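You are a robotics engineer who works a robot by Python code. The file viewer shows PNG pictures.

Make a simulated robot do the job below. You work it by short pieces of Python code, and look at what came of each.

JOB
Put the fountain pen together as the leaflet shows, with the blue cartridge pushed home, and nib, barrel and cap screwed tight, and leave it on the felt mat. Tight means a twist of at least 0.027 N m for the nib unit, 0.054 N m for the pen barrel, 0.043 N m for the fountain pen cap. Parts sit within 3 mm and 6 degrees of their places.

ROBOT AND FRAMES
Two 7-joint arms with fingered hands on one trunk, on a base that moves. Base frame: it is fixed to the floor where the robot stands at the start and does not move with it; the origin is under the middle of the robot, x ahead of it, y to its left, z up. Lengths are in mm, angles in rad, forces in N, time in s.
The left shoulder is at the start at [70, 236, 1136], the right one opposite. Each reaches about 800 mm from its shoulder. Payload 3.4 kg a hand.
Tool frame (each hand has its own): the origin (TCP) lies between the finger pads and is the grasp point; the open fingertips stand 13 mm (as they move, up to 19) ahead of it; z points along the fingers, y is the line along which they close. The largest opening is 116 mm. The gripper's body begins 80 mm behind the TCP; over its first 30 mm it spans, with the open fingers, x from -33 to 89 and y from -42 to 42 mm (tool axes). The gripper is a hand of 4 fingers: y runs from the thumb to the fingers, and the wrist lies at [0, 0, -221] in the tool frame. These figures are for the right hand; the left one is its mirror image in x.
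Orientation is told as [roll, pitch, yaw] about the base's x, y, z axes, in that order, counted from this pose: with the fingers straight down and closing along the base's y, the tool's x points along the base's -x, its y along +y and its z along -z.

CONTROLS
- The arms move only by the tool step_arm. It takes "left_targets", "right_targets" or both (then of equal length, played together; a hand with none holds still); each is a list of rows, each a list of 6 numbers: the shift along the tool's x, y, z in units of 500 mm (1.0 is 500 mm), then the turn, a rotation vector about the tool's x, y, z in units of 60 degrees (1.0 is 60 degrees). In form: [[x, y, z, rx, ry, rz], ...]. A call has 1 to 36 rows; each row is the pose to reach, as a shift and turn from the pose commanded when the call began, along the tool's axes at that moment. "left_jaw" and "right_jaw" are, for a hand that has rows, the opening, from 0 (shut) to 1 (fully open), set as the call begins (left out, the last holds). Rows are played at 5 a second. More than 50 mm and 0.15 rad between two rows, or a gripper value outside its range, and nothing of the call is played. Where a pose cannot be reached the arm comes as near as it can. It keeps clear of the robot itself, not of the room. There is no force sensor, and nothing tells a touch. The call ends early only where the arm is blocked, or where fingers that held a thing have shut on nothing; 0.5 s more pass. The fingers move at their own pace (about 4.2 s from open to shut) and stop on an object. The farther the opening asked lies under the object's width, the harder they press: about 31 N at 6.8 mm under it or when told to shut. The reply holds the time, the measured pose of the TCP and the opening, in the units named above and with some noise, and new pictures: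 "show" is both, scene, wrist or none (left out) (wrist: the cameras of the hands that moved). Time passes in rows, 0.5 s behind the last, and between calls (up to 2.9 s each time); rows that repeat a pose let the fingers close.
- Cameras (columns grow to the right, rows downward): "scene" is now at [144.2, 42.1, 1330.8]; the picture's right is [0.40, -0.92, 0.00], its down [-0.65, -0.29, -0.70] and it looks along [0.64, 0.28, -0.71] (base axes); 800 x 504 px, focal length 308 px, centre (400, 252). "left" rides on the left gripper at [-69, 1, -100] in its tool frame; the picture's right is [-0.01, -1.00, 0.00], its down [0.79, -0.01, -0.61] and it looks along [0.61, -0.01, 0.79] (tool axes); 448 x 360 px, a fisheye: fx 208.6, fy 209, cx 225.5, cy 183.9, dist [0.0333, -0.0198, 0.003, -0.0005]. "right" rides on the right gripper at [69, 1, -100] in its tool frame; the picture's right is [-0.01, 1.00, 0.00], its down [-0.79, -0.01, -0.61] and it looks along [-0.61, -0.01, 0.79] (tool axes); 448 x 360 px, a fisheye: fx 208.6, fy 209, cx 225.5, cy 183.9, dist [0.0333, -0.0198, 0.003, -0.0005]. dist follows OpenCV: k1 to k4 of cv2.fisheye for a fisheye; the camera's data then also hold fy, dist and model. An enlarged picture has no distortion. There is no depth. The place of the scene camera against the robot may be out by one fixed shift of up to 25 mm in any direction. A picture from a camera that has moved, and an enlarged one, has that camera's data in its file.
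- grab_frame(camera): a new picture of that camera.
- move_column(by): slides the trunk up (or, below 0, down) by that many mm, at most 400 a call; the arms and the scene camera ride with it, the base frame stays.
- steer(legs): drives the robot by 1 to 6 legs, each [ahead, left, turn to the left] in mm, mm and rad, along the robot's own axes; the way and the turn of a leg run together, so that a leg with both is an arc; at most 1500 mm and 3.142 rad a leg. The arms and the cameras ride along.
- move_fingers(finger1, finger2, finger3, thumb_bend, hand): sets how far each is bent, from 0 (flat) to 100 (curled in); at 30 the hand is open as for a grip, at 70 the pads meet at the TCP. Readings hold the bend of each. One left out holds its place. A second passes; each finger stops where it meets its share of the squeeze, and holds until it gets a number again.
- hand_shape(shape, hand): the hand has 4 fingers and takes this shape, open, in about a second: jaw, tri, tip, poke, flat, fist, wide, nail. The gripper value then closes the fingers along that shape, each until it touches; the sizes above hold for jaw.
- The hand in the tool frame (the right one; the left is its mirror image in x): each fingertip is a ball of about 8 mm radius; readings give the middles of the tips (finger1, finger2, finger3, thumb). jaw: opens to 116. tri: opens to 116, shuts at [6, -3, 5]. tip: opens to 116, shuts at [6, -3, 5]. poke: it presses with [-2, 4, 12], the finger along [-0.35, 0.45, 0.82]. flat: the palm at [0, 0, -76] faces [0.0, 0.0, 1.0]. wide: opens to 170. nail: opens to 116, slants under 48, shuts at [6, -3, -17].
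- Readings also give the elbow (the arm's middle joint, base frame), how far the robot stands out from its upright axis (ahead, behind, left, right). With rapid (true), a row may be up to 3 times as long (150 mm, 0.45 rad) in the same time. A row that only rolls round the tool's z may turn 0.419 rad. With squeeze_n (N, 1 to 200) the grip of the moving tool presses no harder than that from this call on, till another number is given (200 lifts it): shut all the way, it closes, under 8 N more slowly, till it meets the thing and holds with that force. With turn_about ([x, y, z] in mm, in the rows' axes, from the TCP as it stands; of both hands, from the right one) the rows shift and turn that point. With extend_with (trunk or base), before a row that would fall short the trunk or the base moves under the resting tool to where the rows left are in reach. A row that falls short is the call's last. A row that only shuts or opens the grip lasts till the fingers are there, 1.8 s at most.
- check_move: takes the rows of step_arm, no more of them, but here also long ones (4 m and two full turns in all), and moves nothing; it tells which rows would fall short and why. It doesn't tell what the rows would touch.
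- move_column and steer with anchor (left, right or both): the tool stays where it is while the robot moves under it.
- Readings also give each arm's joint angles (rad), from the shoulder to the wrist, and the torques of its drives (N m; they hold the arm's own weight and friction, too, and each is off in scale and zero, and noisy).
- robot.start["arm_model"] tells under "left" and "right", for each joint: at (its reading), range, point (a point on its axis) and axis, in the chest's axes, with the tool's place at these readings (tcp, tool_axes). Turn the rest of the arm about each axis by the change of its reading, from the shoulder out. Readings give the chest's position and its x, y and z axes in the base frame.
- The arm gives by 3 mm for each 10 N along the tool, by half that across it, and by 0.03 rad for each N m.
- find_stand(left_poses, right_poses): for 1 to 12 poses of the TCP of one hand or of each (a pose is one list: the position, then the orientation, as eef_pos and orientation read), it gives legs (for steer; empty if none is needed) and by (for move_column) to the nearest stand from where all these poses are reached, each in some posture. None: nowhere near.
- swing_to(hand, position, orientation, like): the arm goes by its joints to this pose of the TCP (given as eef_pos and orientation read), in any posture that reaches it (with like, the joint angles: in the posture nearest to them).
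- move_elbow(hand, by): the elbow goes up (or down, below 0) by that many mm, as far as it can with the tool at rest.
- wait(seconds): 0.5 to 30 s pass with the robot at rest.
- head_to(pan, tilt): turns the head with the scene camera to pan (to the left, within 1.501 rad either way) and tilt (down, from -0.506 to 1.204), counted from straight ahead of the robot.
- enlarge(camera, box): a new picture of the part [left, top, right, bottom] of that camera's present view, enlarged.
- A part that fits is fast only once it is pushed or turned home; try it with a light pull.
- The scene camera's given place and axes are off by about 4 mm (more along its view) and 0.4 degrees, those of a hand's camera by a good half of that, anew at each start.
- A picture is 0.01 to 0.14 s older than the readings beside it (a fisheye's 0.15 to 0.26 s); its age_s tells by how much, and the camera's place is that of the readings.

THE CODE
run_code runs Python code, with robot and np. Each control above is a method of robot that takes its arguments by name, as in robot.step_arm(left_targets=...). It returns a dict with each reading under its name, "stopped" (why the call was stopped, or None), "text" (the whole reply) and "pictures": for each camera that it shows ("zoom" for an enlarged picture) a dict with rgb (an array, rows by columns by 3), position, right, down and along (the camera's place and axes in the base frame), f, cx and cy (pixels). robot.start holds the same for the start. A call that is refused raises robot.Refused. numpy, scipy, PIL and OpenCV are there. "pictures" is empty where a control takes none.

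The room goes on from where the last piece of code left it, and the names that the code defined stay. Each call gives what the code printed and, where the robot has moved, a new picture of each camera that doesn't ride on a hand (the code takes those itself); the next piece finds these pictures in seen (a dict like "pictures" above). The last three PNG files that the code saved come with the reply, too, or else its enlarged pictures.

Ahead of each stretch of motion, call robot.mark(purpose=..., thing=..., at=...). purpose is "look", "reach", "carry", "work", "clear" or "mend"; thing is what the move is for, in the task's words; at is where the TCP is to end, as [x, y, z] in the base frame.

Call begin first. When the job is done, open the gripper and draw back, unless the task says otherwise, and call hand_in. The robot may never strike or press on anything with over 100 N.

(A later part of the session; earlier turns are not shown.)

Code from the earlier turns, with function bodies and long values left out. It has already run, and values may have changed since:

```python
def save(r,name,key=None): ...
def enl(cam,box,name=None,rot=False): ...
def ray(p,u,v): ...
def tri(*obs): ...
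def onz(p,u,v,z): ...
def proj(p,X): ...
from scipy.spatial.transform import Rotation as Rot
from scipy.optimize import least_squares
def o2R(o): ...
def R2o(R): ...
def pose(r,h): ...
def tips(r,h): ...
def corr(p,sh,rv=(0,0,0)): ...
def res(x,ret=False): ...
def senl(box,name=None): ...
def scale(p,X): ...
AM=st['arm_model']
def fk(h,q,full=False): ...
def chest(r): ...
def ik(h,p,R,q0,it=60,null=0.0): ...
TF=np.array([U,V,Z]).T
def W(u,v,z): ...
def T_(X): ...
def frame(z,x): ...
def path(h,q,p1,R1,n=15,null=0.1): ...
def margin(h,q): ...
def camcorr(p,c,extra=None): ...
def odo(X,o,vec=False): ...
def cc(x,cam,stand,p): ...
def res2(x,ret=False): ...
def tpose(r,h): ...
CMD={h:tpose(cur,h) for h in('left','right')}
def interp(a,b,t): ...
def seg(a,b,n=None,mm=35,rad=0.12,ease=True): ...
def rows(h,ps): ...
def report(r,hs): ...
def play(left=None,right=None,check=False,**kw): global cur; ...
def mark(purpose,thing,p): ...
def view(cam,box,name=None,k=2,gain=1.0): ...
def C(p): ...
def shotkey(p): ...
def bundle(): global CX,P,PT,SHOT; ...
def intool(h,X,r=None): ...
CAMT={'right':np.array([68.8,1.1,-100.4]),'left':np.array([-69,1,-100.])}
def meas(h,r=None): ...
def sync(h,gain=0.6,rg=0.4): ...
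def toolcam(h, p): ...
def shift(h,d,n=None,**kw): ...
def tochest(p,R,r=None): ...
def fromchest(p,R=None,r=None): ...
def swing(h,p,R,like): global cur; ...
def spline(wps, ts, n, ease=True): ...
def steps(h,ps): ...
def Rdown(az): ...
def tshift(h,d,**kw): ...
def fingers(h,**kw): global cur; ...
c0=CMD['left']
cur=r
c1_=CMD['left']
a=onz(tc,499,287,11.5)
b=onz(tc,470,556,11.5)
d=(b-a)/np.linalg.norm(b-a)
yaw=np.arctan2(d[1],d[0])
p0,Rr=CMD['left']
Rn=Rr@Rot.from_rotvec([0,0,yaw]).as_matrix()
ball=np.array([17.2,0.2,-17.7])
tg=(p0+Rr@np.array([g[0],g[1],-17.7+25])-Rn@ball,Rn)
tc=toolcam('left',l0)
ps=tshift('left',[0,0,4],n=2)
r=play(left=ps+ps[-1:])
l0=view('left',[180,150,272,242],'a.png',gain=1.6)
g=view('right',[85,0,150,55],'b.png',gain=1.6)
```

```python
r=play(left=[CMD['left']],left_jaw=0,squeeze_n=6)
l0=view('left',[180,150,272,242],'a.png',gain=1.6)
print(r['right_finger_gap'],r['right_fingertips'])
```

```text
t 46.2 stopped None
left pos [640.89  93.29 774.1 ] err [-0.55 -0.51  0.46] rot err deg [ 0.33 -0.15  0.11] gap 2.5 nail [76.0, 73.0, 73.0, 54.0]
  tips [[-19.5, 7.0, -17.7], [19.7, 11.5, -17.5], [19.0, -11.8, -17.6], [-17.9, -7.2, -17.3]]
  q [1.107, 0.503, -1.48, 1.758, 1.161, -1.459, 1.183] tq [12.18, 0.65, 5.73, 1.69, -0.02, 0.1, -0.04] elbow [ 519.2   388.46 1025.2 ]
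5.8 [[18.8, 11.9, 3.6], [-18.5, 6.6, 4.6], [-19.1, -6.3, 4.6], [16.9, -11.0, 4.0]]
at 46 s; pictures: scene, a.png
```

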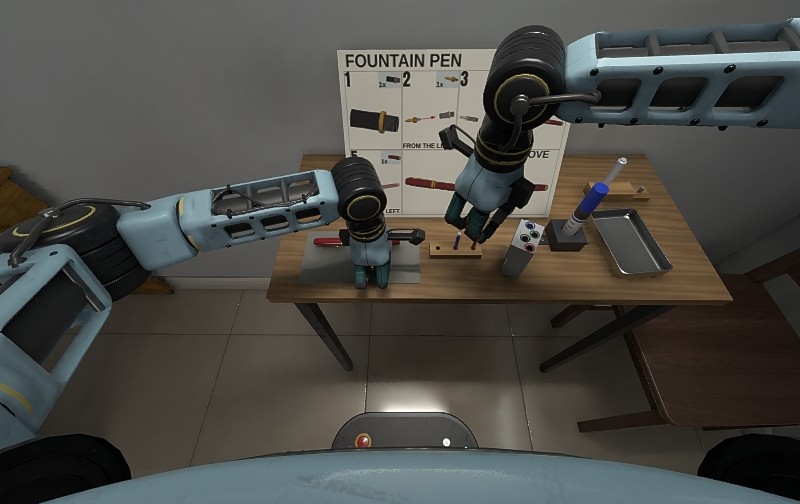

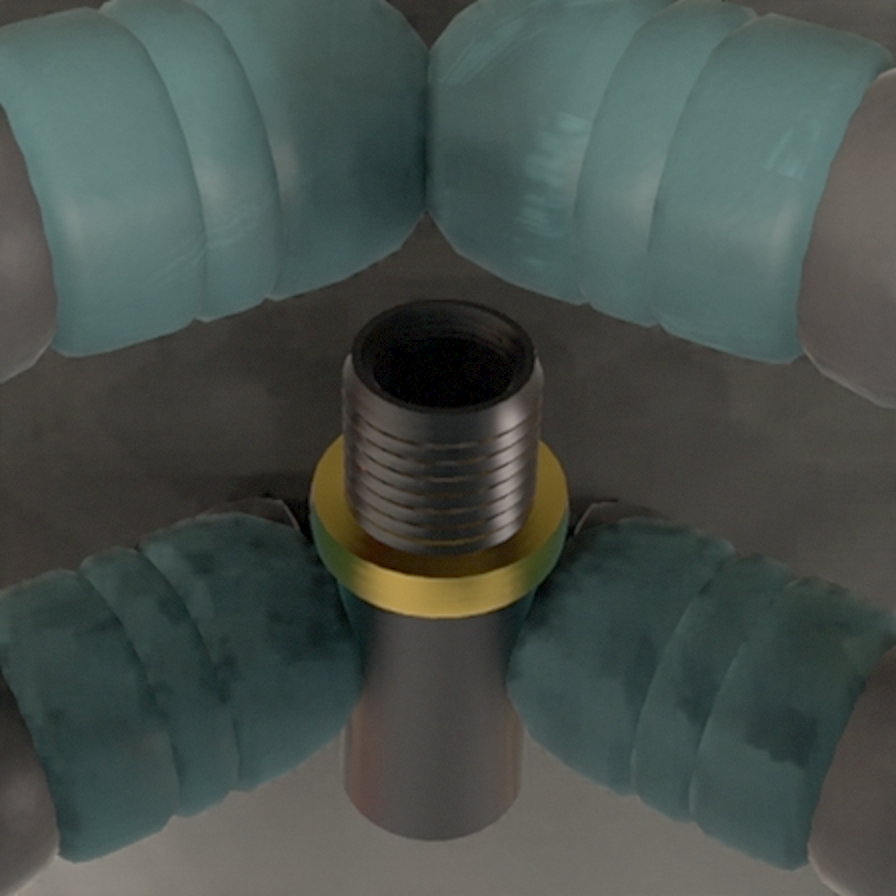

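```python
ps=shift('left',[0,0,10],n=3)
mark('carry','grip section',ps[-1][0])
r=play(left=ps+ps[-1:])
l1=view('left',[180,150,272,242],'a.png',gain=1.6)
g2=view('right',[200,105,256,175],'b.png',gain=1.6)
```

```text
t 47.4 stopped None
left pos [641.14  94.87 783.2 ] err [-0.29  1.07 -0.44] rot err deg [ 0.34  0.02 -0.01] gap 1.8 nail [76.0, 73.0, 72.0, 54.0]
  tips [[-19.5, 7.0, -17.7], [19.1, 12.3, -17.6], [18.3, -12.4, -17.8], [-17.9, -7.2, -17.3]]
  q [1.117, 0.508, -1.468, 1.773, 1.173, -1.477, 1.189] tq [15.01, 0.26, 7.93, 2.44, -0.05, 0.03, -0.02] elbow [ 519.71  385.27 1028.3 ]
at 47 s; pictures: scene, a.png, b.png
```

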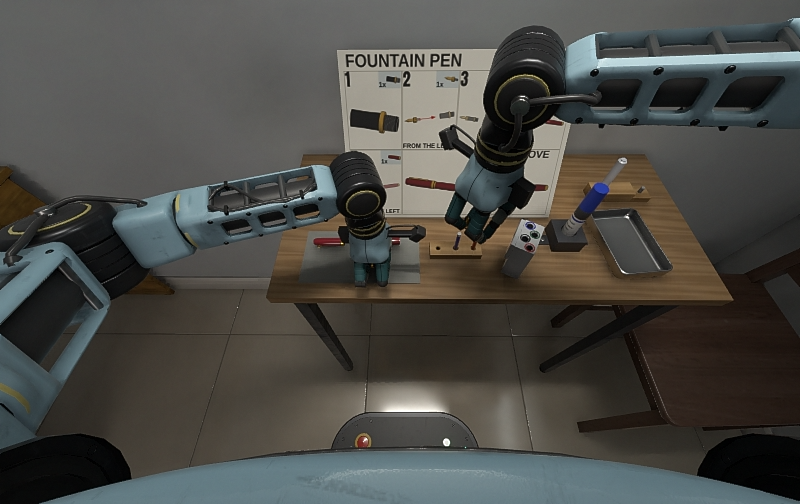

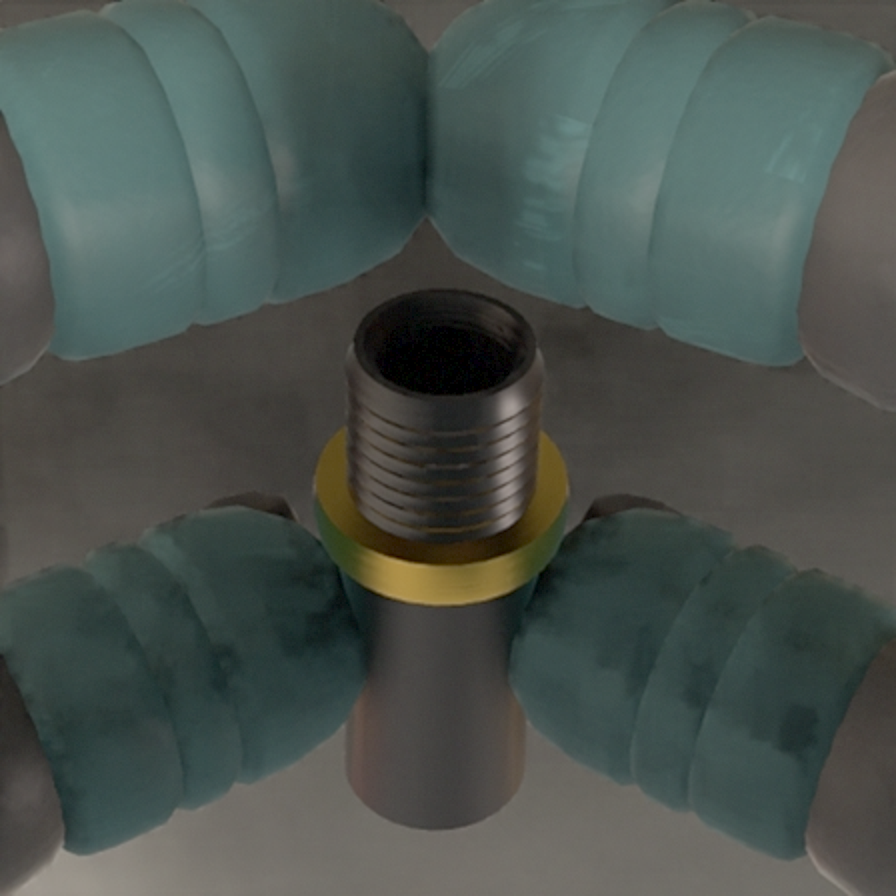

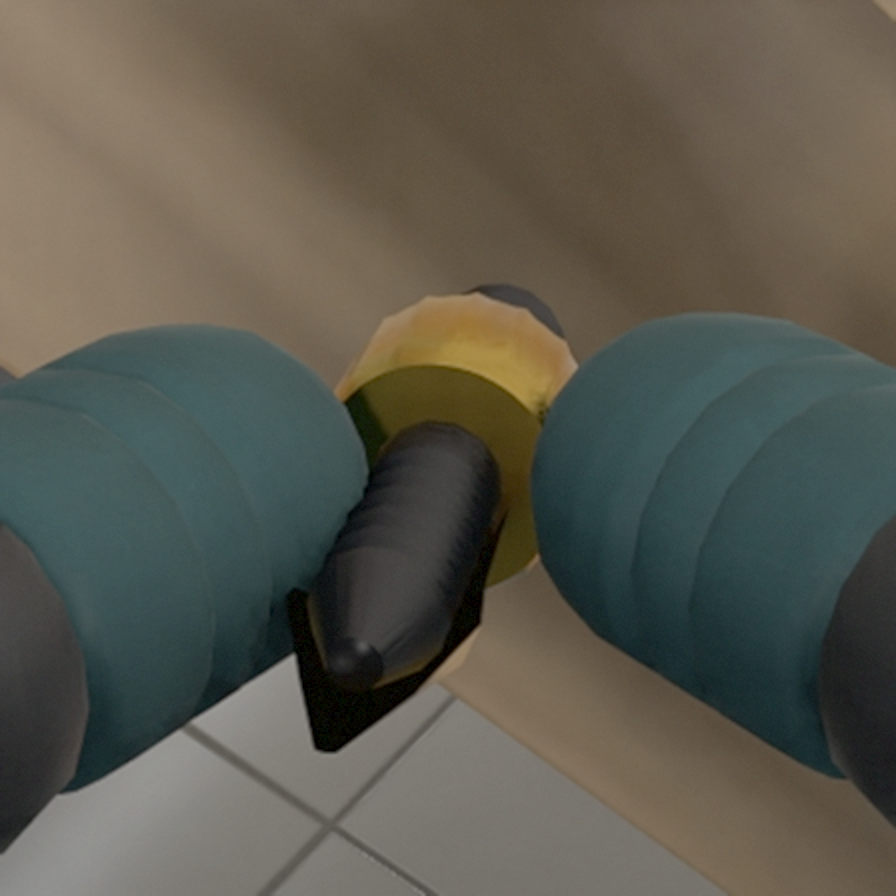

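```python
PS=np.array([18.5,0,-16.])
def Rhold(phi,xup): 
    d=[np.cos(np.radians(phi)),-np.sin(np.radians(phi)),0];return frame(d,[0,0,xup])
HP={'left':np.array([[-92,0,-85],[-92,0,-125],[19,0,0],[-19,0,0],[52,0,-120],[19,60,-45],[19,-60,-45],[-19,60,-45],[-19,-60,-45]],float)}
HP['right']=HP['left']*[-1,1,1]
def simswing(h,q0,q1,n=9):
    for t in np.linspace(0,1,n):
        p,R,pts,_=fk(h,q0+t*(q1-q0),True);w=np.array([fromchest(p+R@k) for k in HP[h]])
        print(round(t,2),fromchest(p),R[:,2],'low',w[:,2].min().round(0),'vmin',w[:,1].min().round(0),'wrist',fromchest(pts[5]),'elbow',fromchest(pts[3]))
RD=Rhold(50,1);pD=np.array([635,75,915.])-RD@PS
for seed in ([0.5,0.9,-1.3,2.1,-0.7,0.7,-0.5],[0.,0.7,-0.7,2.1,-1.,0.5,-0.2]):
    qD,e=ik('left',*tochest(pD,RD),seed);print(qD,e,fromchest(fk('left',qD,True)[2][3]))
    RU=Rhold(50,-1);qU,e=ik('left',*tochest(np.array([635,75,880.])-RU@PS,RU),qD+[0,0,0,0,0,0,3]);print('up',qU,e)
qD,e=ik('left',*tochest(pD,RD),[0.5,0.9,-1.3,2.1,-0.7,0.7,-0.5])
q1,e=path('left',cur['left_joint angles'],*tochest(np.array([640,110,840.]),CMD['left'][1]),null=0)
simswing('left',q1,qD)
```

```text
[-0.08  0.77 -0.68  2.16 -0.12  0.02 -0.94] 1.8257935717897613e-06 [294.42 452.79 926.98]
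up [-0.08  0.77 -0.68  2.16 -0.05  0.02  2.13] 5.854575554220825e-07
[-0.11  0.74 -0.64  2.16 -0.97  0.04 -0.11] 8.744547105191325e-06 [288.92 447.98 922.97]
up [-0.1   0.75 -0.66  2.16 -0.9   0.03  2.97] 2.472488931696755e-06
0.0 [639.93 109.98 840.01] [ 0.   -0.06 -1.  ] low 839.0 vmin 24.0 wrist [ 639.91  123.54 1061.1 ] elbow [ 518.09  402.87 1052.05]
0.12 [657.75  76.73 823.52] [ 0.13 -0.25 -0.96] low 820.0 vmin 13.0 wrist [ 628.82  133.04 1035.78] elbow [ 500.04  408.97 1020.73]
0.25 [675.52  52.34 818.89] [ 0.27 -0.42 -0.87] low 815.0 vmin 13.0 wrist [ 616.24  144.25 1011.51] elbow [477.64 415.15 992.99]
0.38 [690.95  38.42 823.63] [ 0.4  -0.54 -0.74] low 816.0 vmin 20.0 wrist [602.01 156.91 988.28] elbow [451.55 421.39 969.46]
0.5 [701.2   34.59 835.  ] [ 0.52 -0.62 -0.59] low 811.0 vmin 18.0 wrist [585.93 170.76 966.27] elbow [422.54 427.67 950.61]
0.62 [703.47  38.59 850.38] [ 0.61 -0.66 -0.43] low 814.0 vmin 24.0 wrist [567.92 185.53 945.73] elbow [391.44 433.97 936.81]
0.75 [695.57  46.97 867.29] [ 0.67 -0.7  -0.27] low 824.0 vmin 34.0 wrist [547.97 200.93 927.02] elbow [359.13 440.27 928.26]
0.88 [676.25  56.   883.41] [ 0.68 -0.73 -0.12] low 809.0 vmin 45.0 wrist [526.21 216.66 910.51] elbow [326.5  446.55 925.01]
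1.0 [645.23  62.73 896.52] [ 0.64 -0.77  0.  ] low 805.0 vmin 59.0 wrist [502.91 232.44 896.57] elbow [294.42 452.79 926.98]
at 47 s; pictures: none, as the robot has not moved
```

```python
def ik_e(h,p,R,ez,q0):
    pc,Rc=tochest(np.array(p,float),R);rg=np.array(AM[h]['range'])
    def f(q):
        pp,RR,pts,_=fk(h,q,True)
        return np.r_[(pc-pp)/300,Rot.from_matrix(Rc@RR.T).as_rotvec(),0.1*(fromchest(pts[3])[2]-ez)/300]
    s=least_squares(f,np.clip(q0,rg[:,0]+.01,rg[:,1]-.01),bounds=(rg[:,0],rg[:,1]));return s.x,round(float(np.linalg.norm(s.fun)),4)
for phi in (35,50,65):
  RD=Rhold(phi,1);pD=np.array([635,75,915.])-RD@PS
  for ez in (930,990,1050):
    for seed in ([0.5,0.9,-1.3,2.1,-1,-0.5,0.],[0.5,0.9,-1.3,2.1,1.5,0.5,-2.5]):
        q,e=ik_e('left',pD,RD,ez,seed);print(phi,ez,q,e)
```

```text
35 930 [ 0.04  0.79 -0.95  2.22 -1.16 -0.47  0.06] 0.0
35 930 [ 0.18  0.85 -1.1   2.21  1.97  0.57 -3.  ] 0.0046
35 990 [ 0.68  0.92 -1.61  2.21 -1.13 -0.84  0.32] 0.0
35 990 [ 0.68  0.92 -1.62  2.22  2.01  0.84 -2.82] 0.0
35 1050 [ 1.21  0.8  -2.17  2.21 -1.03 -1.13  0.51] 0.0
35 1050 [ 1.21  0.8  -2.17  2.22  2.11  1.13 -2.63] 0.0
50 930 [-0.06  0.78 -0.7   2.16 -2.44 -0.03  1.4 ] 0.0
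50 930 [-0.06  0.78 -0.7   2.16  0.71  0.03 -1.76] 0.0
50 990 [ 0.48  1.   -1.3   2.16 -1.51 -0.38  0.69] 0.0
50 990 [ 0.48  1.   -1.3   2.16  1.64  0.38 -2.45] 0.0
50 1050 [ 1.11  0.98 -1.99  2.16 -1.37 -0.7   0.77] 0.0
50 1050 [ 1.11  0.98 -1.99  2.16  1.77  0.7  -2.37] 0.0
65 930 [ 0.43  1.   -1.13  2.03 -2.86 -0.28  2.09] 0.0196
65 930 [ 0.01  0.77 -0.61  2.03 -0.88  0.39 -0.09] 0.0
65 990 [ 0.45  1.   -1.15  2.03 -2.85 -0.28  2.08] 0.0
65 990 [ 0.45  1.   -1.15  2.03  0.3   0.28 -1.07] 0.0
65 1050 [ 1.06  1.03 -1.84  2.03 -2.06 -0.48  1.46] 0.0
65 1050 [ 1.06  1.03 -1.84  2.03  1.08  0.48 -1.68] 0.0
at 47 s; pictures: none, as the robot has not moved
```

```python
PHI=57
RD=Rhold(PHI,1);pD=np.array([635,75,915.])-RD@PS
qD,e=ik_e('left',pD,RD,1045,[1,1,-1.8,2.1,1.5,0.5,-2.]);print(qD,e)
q1,e=path('left',cur['left_joint angles'],*tochest(np.array([638,110,850.]),CMD['left'][1]),null=0)
simswing('left',q1,qD)
print(meas('right')[0])
```

```text
[ 1.03  1.02 -1.85  2.1   1.49  0.53 -2.1 ] 0.0
0.0 [637.95 109.98 850.02] [ 0.   -0.06 -1.  ] low 849.0 vmin 24.0 wrist [ 637.93  123.54 1071.1 ] elbow [ 518.89  403.78 1055.64]
0.12 [633.09  79.69 830.66] [ 0.01 -0.26 -0.97] low 826.0 vmin 22.0 wrist [ 630.97  137.15 1044.57] elbow [ 509.66  416.75 1051.7 ]
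0.25 [627.85  52.63 820.83] [ 0.03 -0.45 -0.89] low 815.0 vmin 22.0 wrist [ 621.86  151.64 1018.88] elbow [ 499.67  429.39 1048.42]
0.38 [623.8   30.84 819.99] [ 0.06 -0.61 -0.79] low 817.0 vmin 9.0 wrist [610.57 166.87 994.3 ] elbow [ 488.97  441.65 1045.84]
0.5 [622.24  16.31 827.  ] [ 0.11 -0.75 -0.65] low 809.0 vmin 9.0 wrist [597.11 182.65 971.09] elbow [ 477.61  453.48 1044.02]
0.62 [623.92  10.87 840.2 ] [ 0.19 -0.85 -0.49] low 809.0 vmin 10.0 wrist [581.52 198.8  949.49] elbow [ 465.64  464.84 1043.  ]
0.75 [628.81  16.01 857.58] [ 0.29 -0.9  -0.32] low 820.0 vmin 15.0 wrist [563.9  215.11 929.74] elbow [ 453.12  475.68 1042.8 ]
0.88 [636.    32.79 877.02] [ 0.41 -0.9  -0.16] low 805.0 vmin 33.0 wrist [544.37 231.37 912.03] elbow [ 440.11  485.95 1043.46]
1.0 [643.66  61.57 896.52] [ 0.54 -0.84  0.  ] low 805.0 vmin 62.0 wrist [523.09 247.37 896.55] elbow [ 426.68  495.6  1045.  ]
[632.04 -65.13 924.12]
at 47 s; pictures: none, as the robot has not moved
```

```python
mark('carry','grip section',pD)
r=play(left=seg(CMD['left'],([638,122,865],CMD['left'][1]),n=5))
if not r['stopped']: r=swing('left',pD,RD,qD)
l1=view('left',[180,150,272,242],'a.png',gain=1.6)
g=save(robot.grab_frame(camera='left'),'b.png')
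g=save(robot.grab_frame(camera='right'),'c.png')
```

```text
t 48.9 stopped None
left pos [635.22 123.16 864.9 ] err [-2.78  1.16 -0.1 ] rot err deg [-0.05  0.1   0.1 ] gap 1.8 nail [76.0, 73.0, 72.0, 54.0]
  tips [[-19.5, 7.0, -17.7], [19.1, 12.3, -17.6], [18.3, -12.4, -17.8], [-17.9, -7.2, -17.3]]
  q [1.232, 0.628, -1.363, 1.937, 1.335, -1.613, 1.206] tq [14.79, 0.13, 7.6, 1.37, -0.01, 0.05, -0.1] elbow [ 514.02  414.13 1062.2 ]
code50:3: UserWarning: Gimbal lock detected. Setting third angle to zero since it is not possible to uniquely determine all angles.
  if not r['stopped']: r=swing('left',pD,RD,qD)
t 52.1 stopped None
left pos [644.76  62.69 896.4 ] err [ 1.04  1.11 -0.1 ] rot err deg [ 0.04 -0.02 -0.08] gap 1.8 nail [76.0, 73.0, 72.0, 54.0]
  tips [[-19.5, 7.0, -17.7], [19.1, 12.3, -17.6], [18.3, -12.4, -17.8], [-17.9, -7.2, -17.3]]
  q [0.956, 1.04, -1.775, 2.119, 1.47, 0.492, -2.115] tq [9.6, 2.66, 6.05, 3.65, -0.32, 0.67, -0.06] elbow [ 418.95  498.08 1037.1 ]
at 52 s; pictures: scene, a.png, b.png, c.png
```

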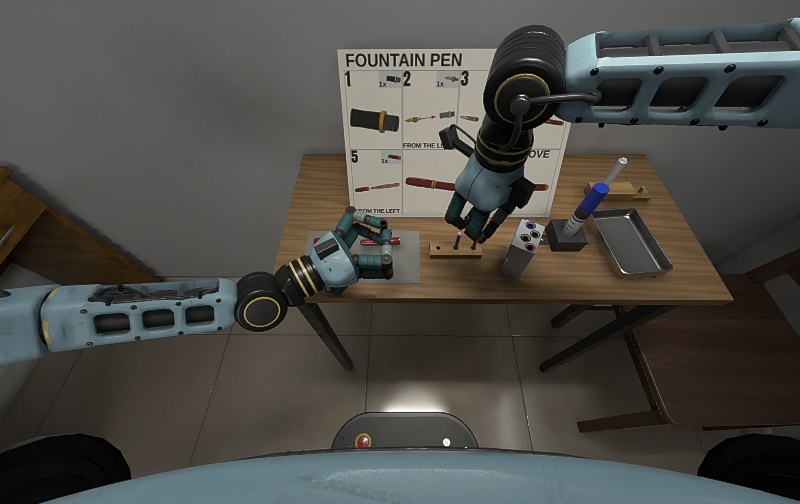

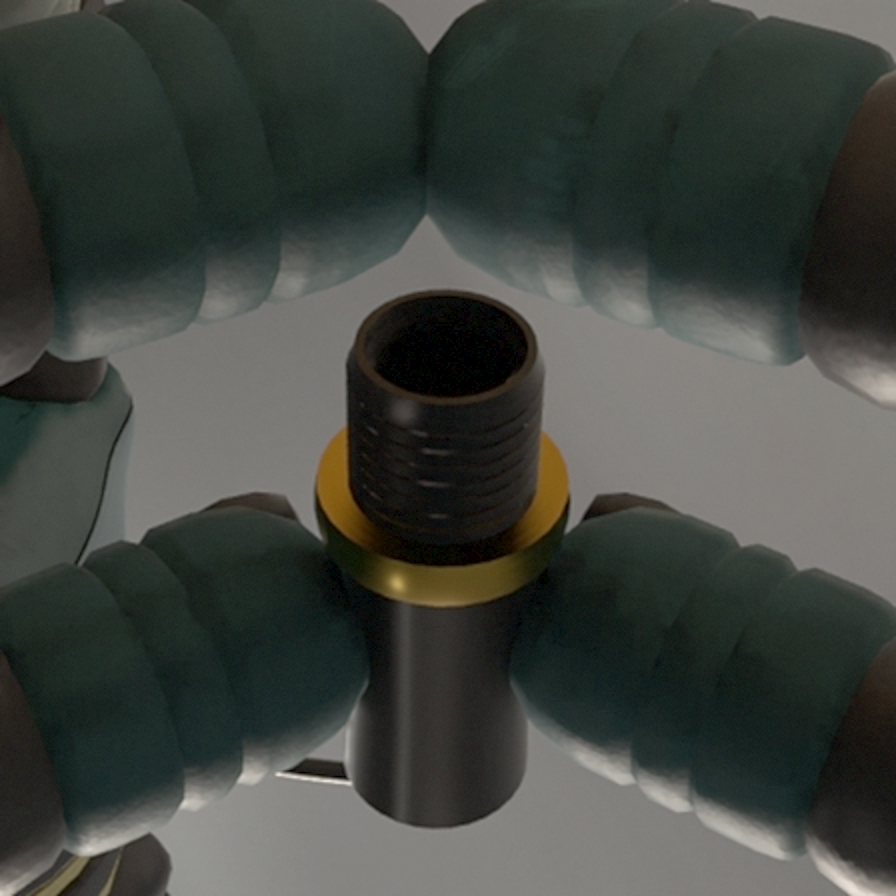

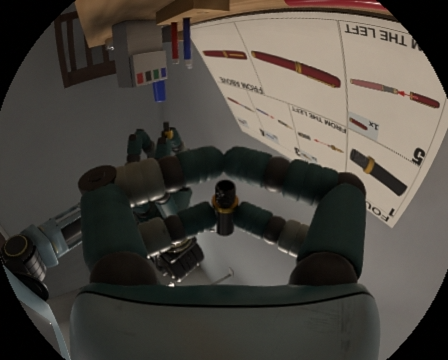

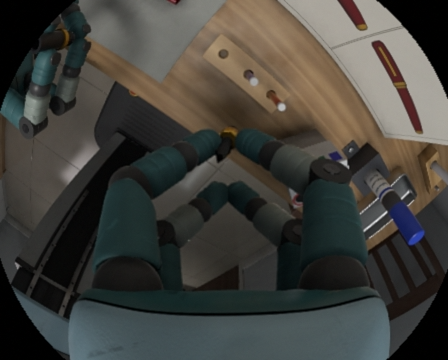

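```python
n1=view('right',[200,105,256,175],'a.png',gain=1.6)
n2=view('left',[146,112,190,156],'b.png',gain=1.8)
n3=view('scene',[445,200,505,248],'c.png',gain=1.6)
```

```text
at 52 s; pictures: a.png, b.png, c.png
```

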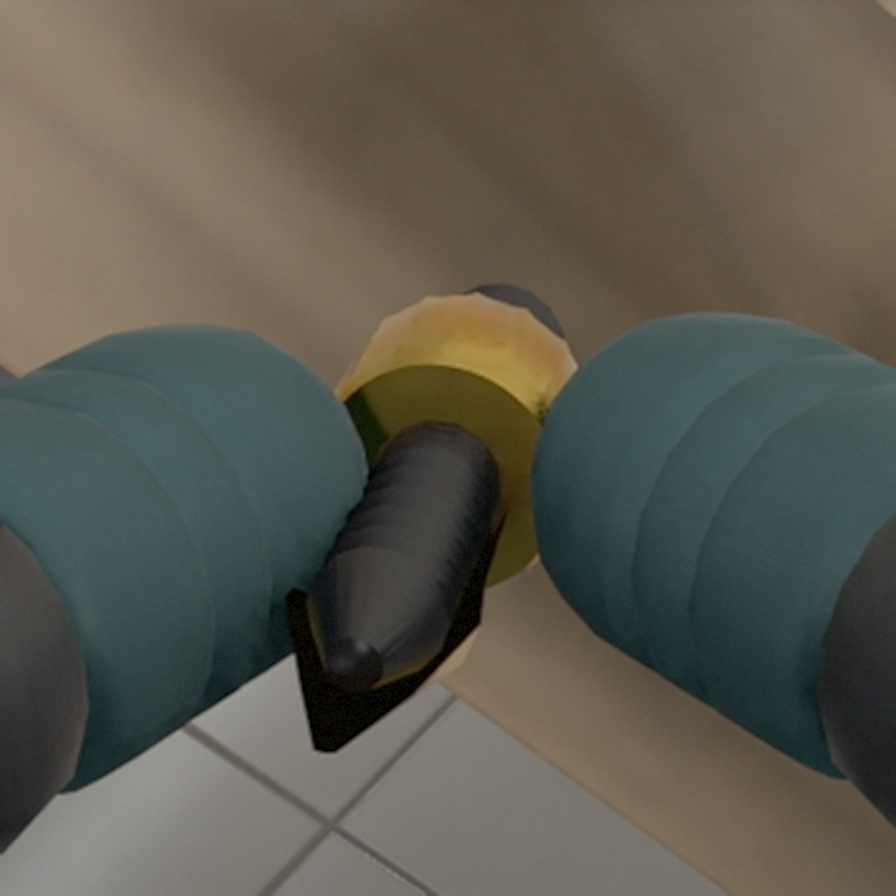

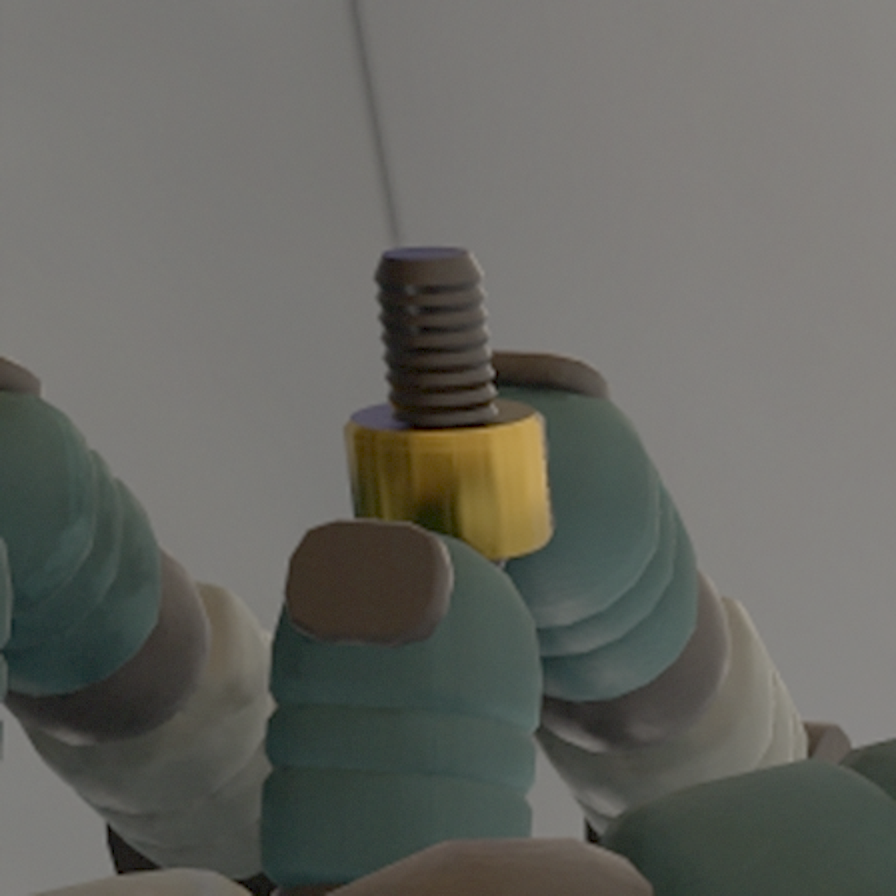

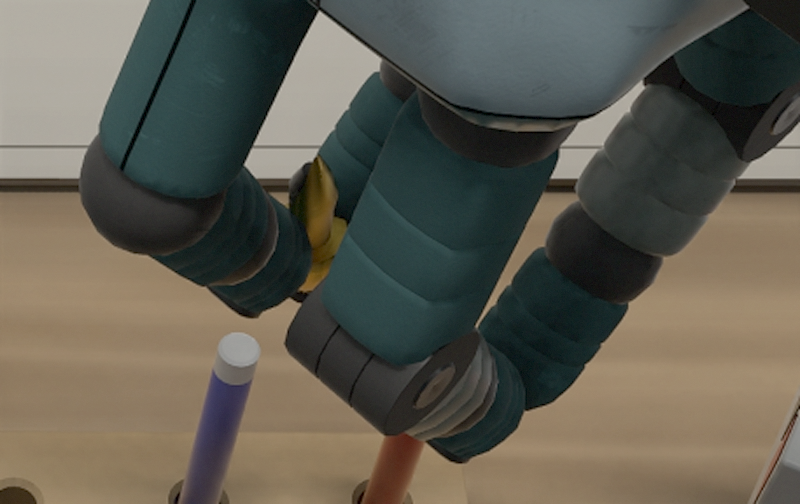

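```python
m1=view('right',[30,15,90,65],'a.png',gain=1.8)
m2=view('scene',[368,232,408,266],'b.png',gain=1.8)
```

```text
at 52 s; pictures: a.png, b.png
```

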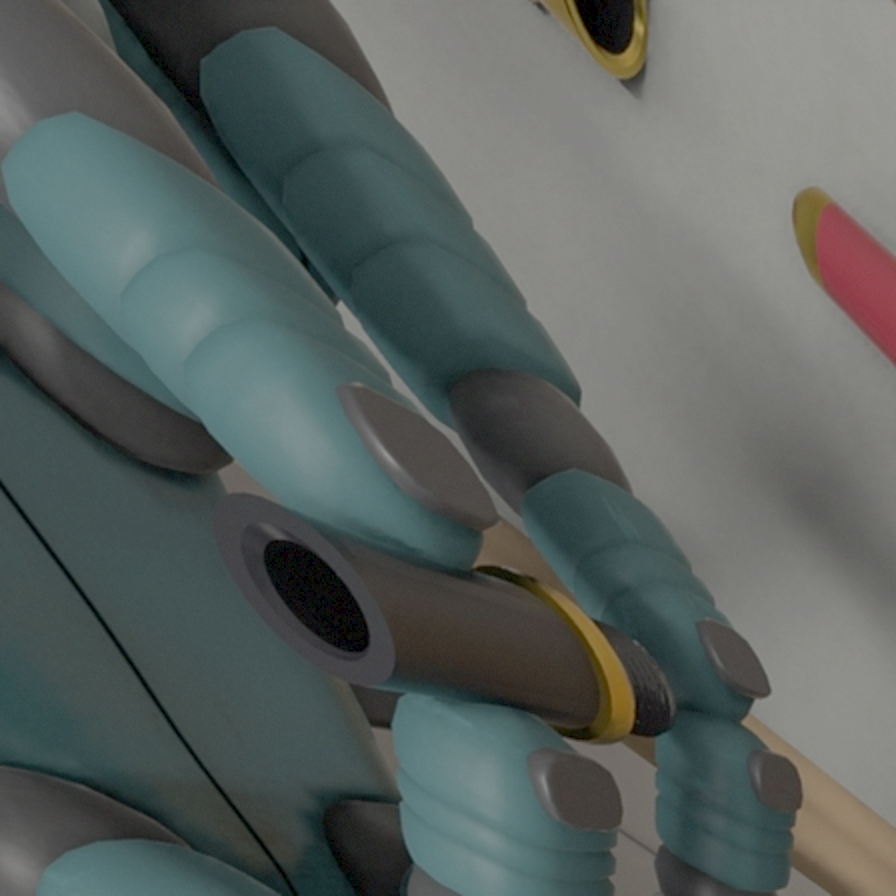

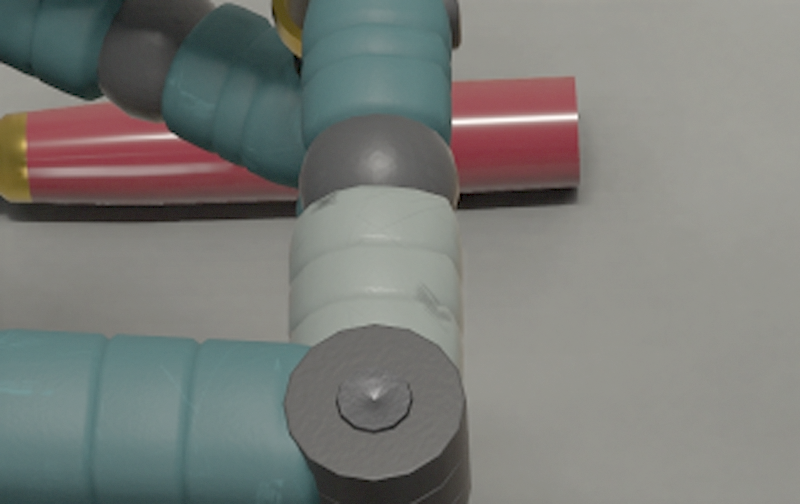

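```python
def anycam(h,p,r=None):
    # camera of picture p in the tool frame of hand h
    if p['cam']==h[0]: return toolcam(h,p)
    q=C(p);pp,R=pose(r or cur,h)
    q['position']=R.T@(q['position']-pp)
    for k in('right','down','along'): q[k]=R.T@q[k]
    return q
def fitaxis(views,p0,d0,quiet=False):
    # views: list of (cam, sigma of cam shift, [('c',s,u,v)|('e',s,r,u,v)|('t',r,u,v)|('a',u,v)])
    d0=np.array(d0,float);d0/=np.linalg.norm(d0);e1=np.cross(d0,[.3,.5,.8]);e1/=np.linalg.norm(e1);e2=np.cross(d0,e1)
    def unpack(x):
        d=d0+x[3]*e1+x[4]*e2;return np.array(p0)+x[:3],d/np.linalg.norm(d)
    def f(x):
        p,d=unpack(x);out=[]
        for i,(cam,sg,obs) in enumerate(views):
            sh=x[5+3*i:8+3*i]
            for ob in obs:
                o,w=ray(cam,*ob[-2:]);o=o+sh
                if ob[0]=='c': out+=list(np.cross(p+ob[1]*d-o,w)/0.12)
                elif ob[0]=='e':
                    c=p+ob[1]*d;X=o+w*((c-o)@d)/(w@d);rad=X-c;rn=rad/np.linalg.norm(rad)
                    t=np.cross(d,rn);nn=np.cross(t,w);nn/=np.linalg.norm(nn)
                    out.append((np.linalg.norm(rad)-ob[2])*abs(rn@nn)/0.12)
                else:
                    nn=np.cross(w,d);nn/=np.linalg.norm(nn);dist=(p-o)@nn
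                    out.append((abs(dist)-ob[1])/0.12 if ob[0]=='t' else dist/0.12)
        for i,(cam,sg,obs) in enumerate(views): out+=list(x[5+3*i:8+3*i]/sg)
        out+=list(x[:3]/20)+list(x[3:5]/0.5)
        return np.array(out)
    s=least_squares(f,np.zeros(5+3*len(views)),loss='soft_l1');p,d=unpack(s.x)
    cov=np.linalg.inv(s.jac.T@s.jac)
    if not quiet: print('p',p,'d',d.round(3).tolist(),'cost',round(s.cost,1),'sd',np.sqrt(np.diag(cov))[:3],np.degrees(np.sqrt(np.diag(cov))[3:5]),'shifts',s.x[5:])
    return p,d
def E(s,r,*pts): return [('e',s,r)+tuple(p) for p in pts]
def Tn(r,*pts): return [('t',r)+tuple(p) for p in pts]
nibR=E(18,6,(346,402),(385,374),(435,365),(485,377),(535,417),(535,560),(490,586))+E(10,6.05,(384,319),(428,297),(478,294),(522,307),(561,339))+E(1,3.25,(470,290),(495,284),(530,293),(558,325))
NIB=fitaxis([(anycam('right',n1),.01,nibR),(anycam('right',n2),2.5,[('c',0,428,254),('c',10,445,421)]+Tn(6,(346,435),(545,420),(552,530),(355,515)))],[19,4,25],[0,-.2,-1])
secL=[('c',35,446,346)]+E(0,6,(347,765),(436,827),(527,762),(380,812),(495,811))+E(25,7.5,(315,490),(570,490),(442,566))
secR_=[('c',0,305,589)]+E(0,6,(213,520),(245,493),(395,655),(370,687))+Tn(6,(400,686),(560,727))+E(22,7.5,(606,690),(585,640),(580,738))
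SEC=fitaxis([(anycam('left',l1),.01,secL),(anycam('left',m1),2.5,secR_)],[33,0,-16],[-1,0,0])
```

```text
p [16.31  4.39 28.54] d [-0.005, -0.203, -0.979] cost 8.2 sd [0.59 0.14 1.5 ] [0.61 0.43] shifts [ 0.   -0.   -0.   -1.22  0.93  1.93]
p [ 30.72  -0.41 -15.01] d [-0.999, -0.008, -0.033] cost 13.1 sd [0.7  0.08 0.53] [0.36 0.54] shifts [ 0.   -0.   -0.   -0.33  0.97  2.27]
at 52 s; pictures: none, as the robot has not moved
```

```python
def axis_world(h,A,ps=None):
    p,R=ps or tpose(cur,h);return p+R@A[0],R@A[1]
def rot_to(a,b):
    v=np.cross(a,b);n=np.linalg.norm(v);return Rot.from_rotvec(v/max(n,1e-12)*np.arctan2(n,a@b)).as_matrix()
NIB=(np.array([17.0,4.3,26.8]),NIB[1])
sync('right',0.8,0.6)
pl_,Rl_,_=meas('left')
mo,ax=axis_world('left',SEC,(pl_,Rl_));ax=-ax;print(mo,ax)
Rt=Rdown(38);Rt=rot_to(Rt@NIB[1],ax)@Rt
pt=mo+13*ax-Rt@NIB[0];print(pt)
c=CMD['right']
ps=spline([c,interp(c,(pt+[0,0,45],Rt),.45),(pt+[0,-15,12],Rt),(pt,Rt),(pt,Rt)],[0,.35,.68,.92,1],12)
print(steps('right',ps));play(right=ps,check=True)
mark('carry','nib unit',pt)
r=play(right=ps)
n1=view('right',[200,95,256,165],'a.png',gain=1.8)
n2=view('left',[190,195,260,262],'b.png',gain=1.8)
n3=view('scene',[360,195,415,245],'c.png',gain=1.6)
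```

```text
sync right cam-eef [-0.07  3.66 -0.19] CMD [631.69 -64.74 924.84]
[636.32  74.04 926.31] [ 0.01 -0.03  1.  ]
[624.24  61.35 966.24]
(np.float64(17.8), 0.043)
every row is in reach
right fingertips at the last pose, as now bent (base frame): [[616.0, 204.0, 959.0], [587.0, 179.0, 959.0], [578.0, 186.0, 962.0], [598.0, 217.0, 965.0]]
t 55.1 stopped None
right pos [623.21  61.7  967.2 ] err [-1.03  0.35  0.96] rot err deg [ 0.04 -0.34 -0.06] gap 5.4 tip [68.0, 71.0, 71.0, 67.0]
  tips [[18.8, 11.9, 3.6], [-18.5, 6.6, 4.6], [-19.1, -6.3, 4.6], [16.9, -11.0, 4.0]]
  q [1.808, 0.377, -1.688, 1.717, -1.178, 1.36, -0.935] tq [11.95, 2.24, 6.63, -2.19, 0.04, -0.1, -0.02] elbow [ 548.14 -267.76 1196.  ]
at 55 s; pictures: scene, a.png, b.png, c.png
```

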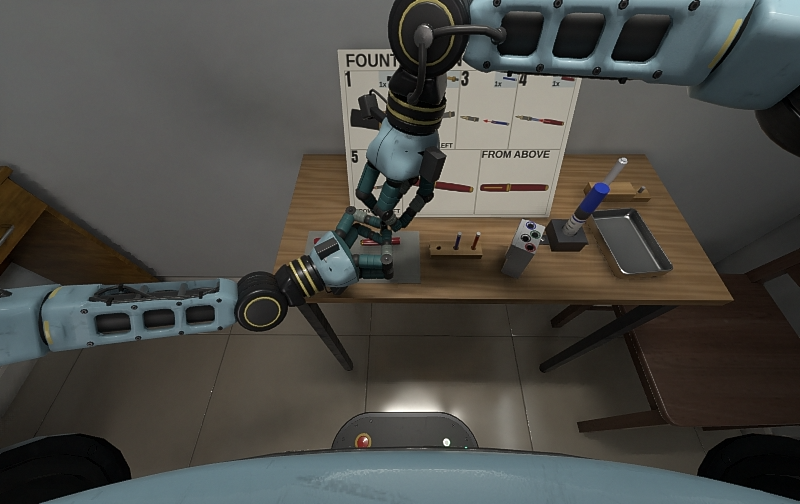

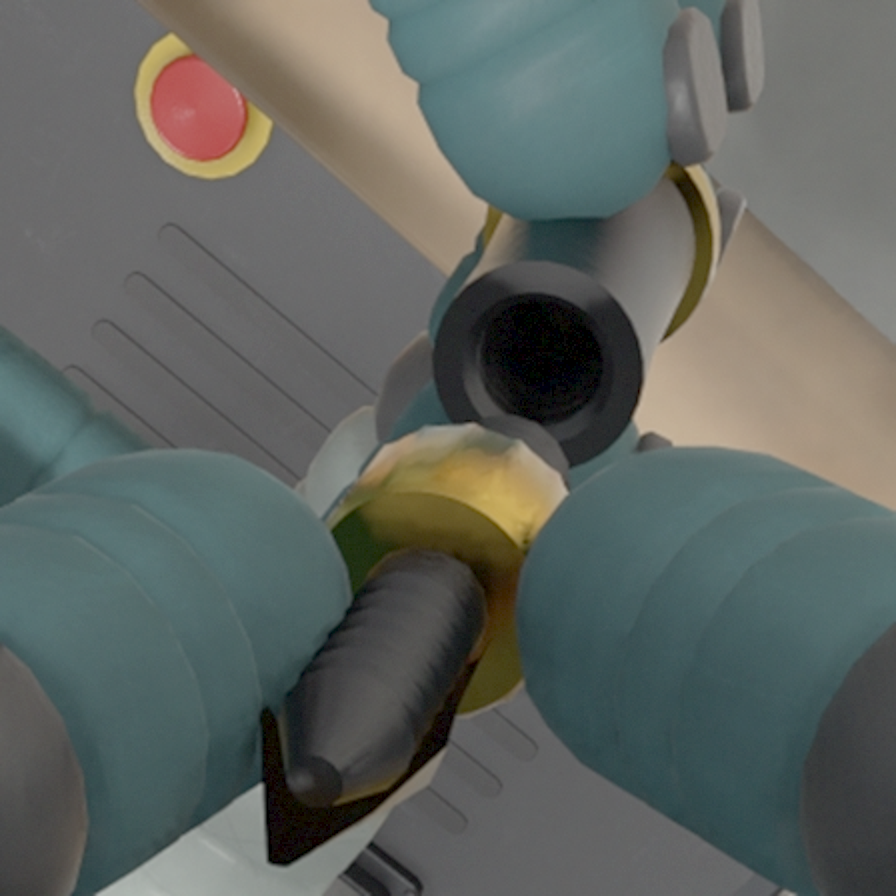

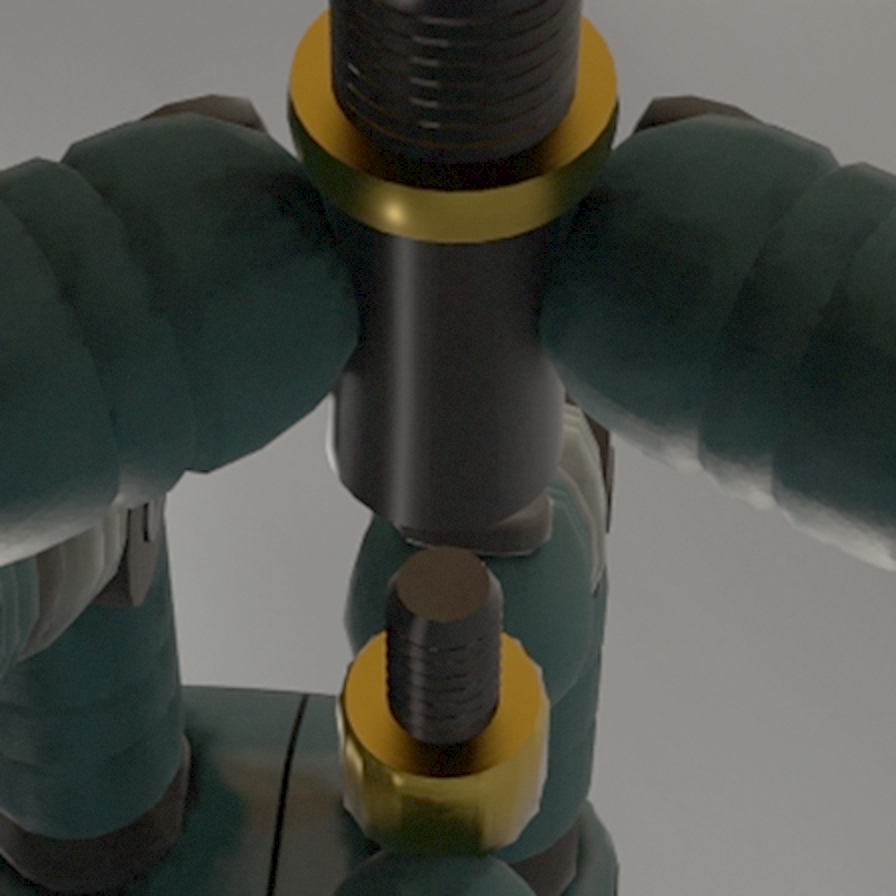

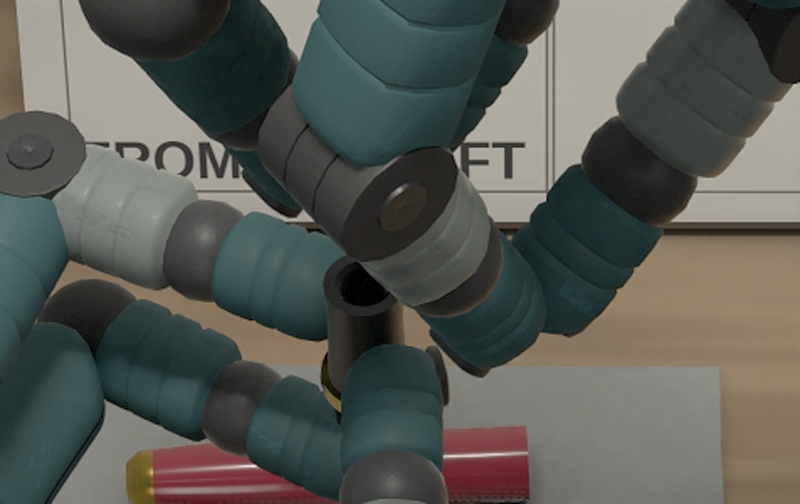

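```python
def tcam(p):
    q=C(p)
    if p['cam']!='s':
        h={'l':'left','r':'right'}[p['cam']];pp,R=pose(cur,h)
        q['position']=q['position']+0.5*(pp+R@CAMT[h]-p['position'])
    for k in('position','right','down','along'): q[k]=TF.T@q[k]
    return q
def fitmulti(views,init,prior=None,sig=0.12):
    # views: (cam,sigma,{part:obs}); init: {part:(p,d)}; prior: {part:(sd pos, sd rad)}
    names=list(init);B={}
    for n in names:
        d0=np.array(init[n][1],float);d0/=np.linalg.norm(d0);e1=np.cross(d0,[1,.1,.2]);e1/=np.linalg.norm(e1);B[n]=(np.array(init[n][0],float),d0,e1,np.cross(d0,e1))
    N=5*len(names)
    def unpack(x):
        o={}
        for j,n in enumerate(names):
            p0,d0,e1,e2=B[n];y=x[5*j:5*j+5];d=d0+y[3]*e1+y[4]*e2;o[n]=(p0+y[:3],d/np.linalg.norm(d))
        return o
    def f(x):
        A=unpack(x);out=[]
        for i,(cam,sg,dd) in enumerate(views):
            sh=x[N+3*i:N+3+3*i]
            for n,obs in dd.items():
              p,d=A[n]
              for ob in obs:
                o,w=ray(cam,*ob[-2:]);o=o+sh
                if ob[0]=='c': out+=list(np.cross(p+ob[1]*d-o,w)/sig)
                elif ob[0]=='e':
                    c=p+ob[1]*d;X=o+w*((c-o)@d)/(w@d);rad=X-c;rn=rad/np.linalg.norm(rad)
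                    t=np.cross(d,rn);nn=np.cross(t,w);nn/=np.linalg.norm(nn)
                    out.append((np.linalg.norm(rad)-ob[2])*abs(rn@nn)/sig)
                else:
                    nn=np.cross(w,d);nn/=np.linalg.norm(nn);dist=(p-o)@nn
                    out.append((abs(dist)-ob[1])/sig if ob[0]=='t' else dist/sig)
        for i,(cam,sg,dd) in enumerate(views): out+=list(x[N+3*i:N+3+3*i]/sg)
        for j,n in enumerate(names):
            a,b=(prior or {}).get(n,(20,.5));out+=list(x[5*j:5*j+3]/a)+list(x[5*j+3:5*j+5]/b)
        return np.array(out)
    s=least_squares(f,np.zeros(N+3*len(views)),loss='soft_l1');A=unpack(s.x);cov=np.linalg.inv(s.jac.T@s.jac)
    print('cost',round(s.cost,1),'n',len(s.fun),'shifts',s.x[N:])
    for j,n in enumerate(names): print(n,A[n][0],A[n][1].round(3).tolist(),'sd ang',np.degrees(np.sqrt(np.diag(cov))[5*j+3:5*j+5]))
    if len(names)>1:
        M=np.zeros((3,len(s.x)));M[:,:3]=-np.eye(3);M[:,5:8]=np.eye(3);a,b=A[names[0]],A[names[1]];dp=b[0]-a[0]
        print('axial',round(dp@a[1],2),'lateral',dp-(dp@a[1])*a[1],'sd',np.sqrt(np.diag(M@cov@M.T)),'angle',round(np.degrees(np.arccos(min(1,abs(a[1]@b[1])))),2))
    return A
vR={'sec':E(0,6,(434,362),(643,368),(540,262),(612,292),(466,290),(610,443)) +E(22,7.5,(713,245),(700,300),(695,190),(487,215))+Tn(6,(455,290),(660,345)),
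    'nib':E(18,6,(330,530),(370,502),(420,493),(470,505),(520,546),(522,682),(470,714))+E(10,6.05,(380,447),(424,426),(474,424),(518,440),(554,470))+E(1,3.25,(478,419),(502,415),(540,426),(567,460))}
vL={'sec':E(0,6,(333,440),(563,445),(447,531),(375,510),(525,508))+E(25,7.5,(289,85),(619,88),(452,192)),
    'nib':[('c',0,443,584),('c',10,444,700)]+Tn(3.25,(385,610),(503,612),(388,700),(500,702))+E(18,6,(345,790),(541,795),(375,843),(510,843))}
vS={'sec':E(0,6,(323,285),(360,315),(335,305),(390,304))}
A=fitmulti([(tcam(n1),1.5,vR),(tcam(n2),1.5,vL),(tcam(n3),2.5,vS)],{'sec':axis_world('left',SEC),'nib':axis_world('right',NIB)},{'sec':(5,.02),'nib':(5,.02)})
def to_tool(h,a,ps=None):
    p,R=ps or tpose(cur,h);return R.T@(a[0]-p),R.T@a[1]
print(to_tool('right',A['nib']),to_tool('left',A['sec']))
```

```text
cost 25.5 n 73 shifts [ 0.67 -0.94 -0.21 -0.7   1.16  0.   -0.21  0.12  0.08]
sec [636.69  74.36 927.55] [-0.009, 0.016, -1.0] sd ang [0.28 0.28]
nib [637.34  73.14 941.78] [-0.017, 0.016, 1.0] sd ang [0.64 0.44]
axial -14.25 lateral [ 0.52 -1.   -0.02] sd [0.15 0.14 0.28] angle 2.36
(array([17.87,  5.65, 25.01]), array([ 0.01, -0.25, -0.97])) (array([ 31.25,   0.64, -14.46]), array([-1.  , -0.  , -0.02]))
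at 55 s; pictures: none, as the robot has not moved
```

```python
def apply_rel(h,pivot,Rw,newpivot,base=None):
    p,R=base or CMD[h];pm,_=tpose(cur,h)
    return p+(newpivot+Rw@(pm-pivot)-pm),Rw@R
mo,ax=A['sec'][0],-A['sec'][1];tp,td=A['nib']
NIB=to_tool('right',A['nib']);SEC=to_tool('left',A['sec'])
Rw=rot_to(td,ax)
w1=apply_rel('right',tp,Rw,mo+4*ax);w2=apply_rel('right',tp,Rw,mo-2*ax)
ps=spline([CMD['right'],w1,w2,w2],[0,.42,.86,1],7)
mark('carry','nib unit',w2[0])
r=play(right=ps)
n1=view('right',[200,95,256,165],'a.png',gain=1.8)
n2=view('left',[190,195,260,262],'b.png',gain=1.8)
n3=view('scene',[360,195,415,245],'c.png',gain=1.6)
```

```text
t 56.6 stopped None
right pos [624.53  61.2  951.5 ] err [ 0.29 -0.6   1.51] rot err deg [ 0.11 -0.06 -0.11] gap 5.6 tip [68.0, 71.0, 71.0, 67.0]
  tips [[18.8, 11.9, 3.6], [-18.5, 6.6, 4.6], [-19.1, -6.3, 4.6], [16.9, -11.0, 4.0]]
  q [1.759, 0.393, -1.695, 1.712, -1.183, 1.325, -0.967] tq [11.79, 1.74, 6.88, -1.48, 0.09, -0.06, 0.0] elbow [ 549.09 -271.76 1182.  ]
at 57 s; pictures: scene, a.png, b.png, c.png
```

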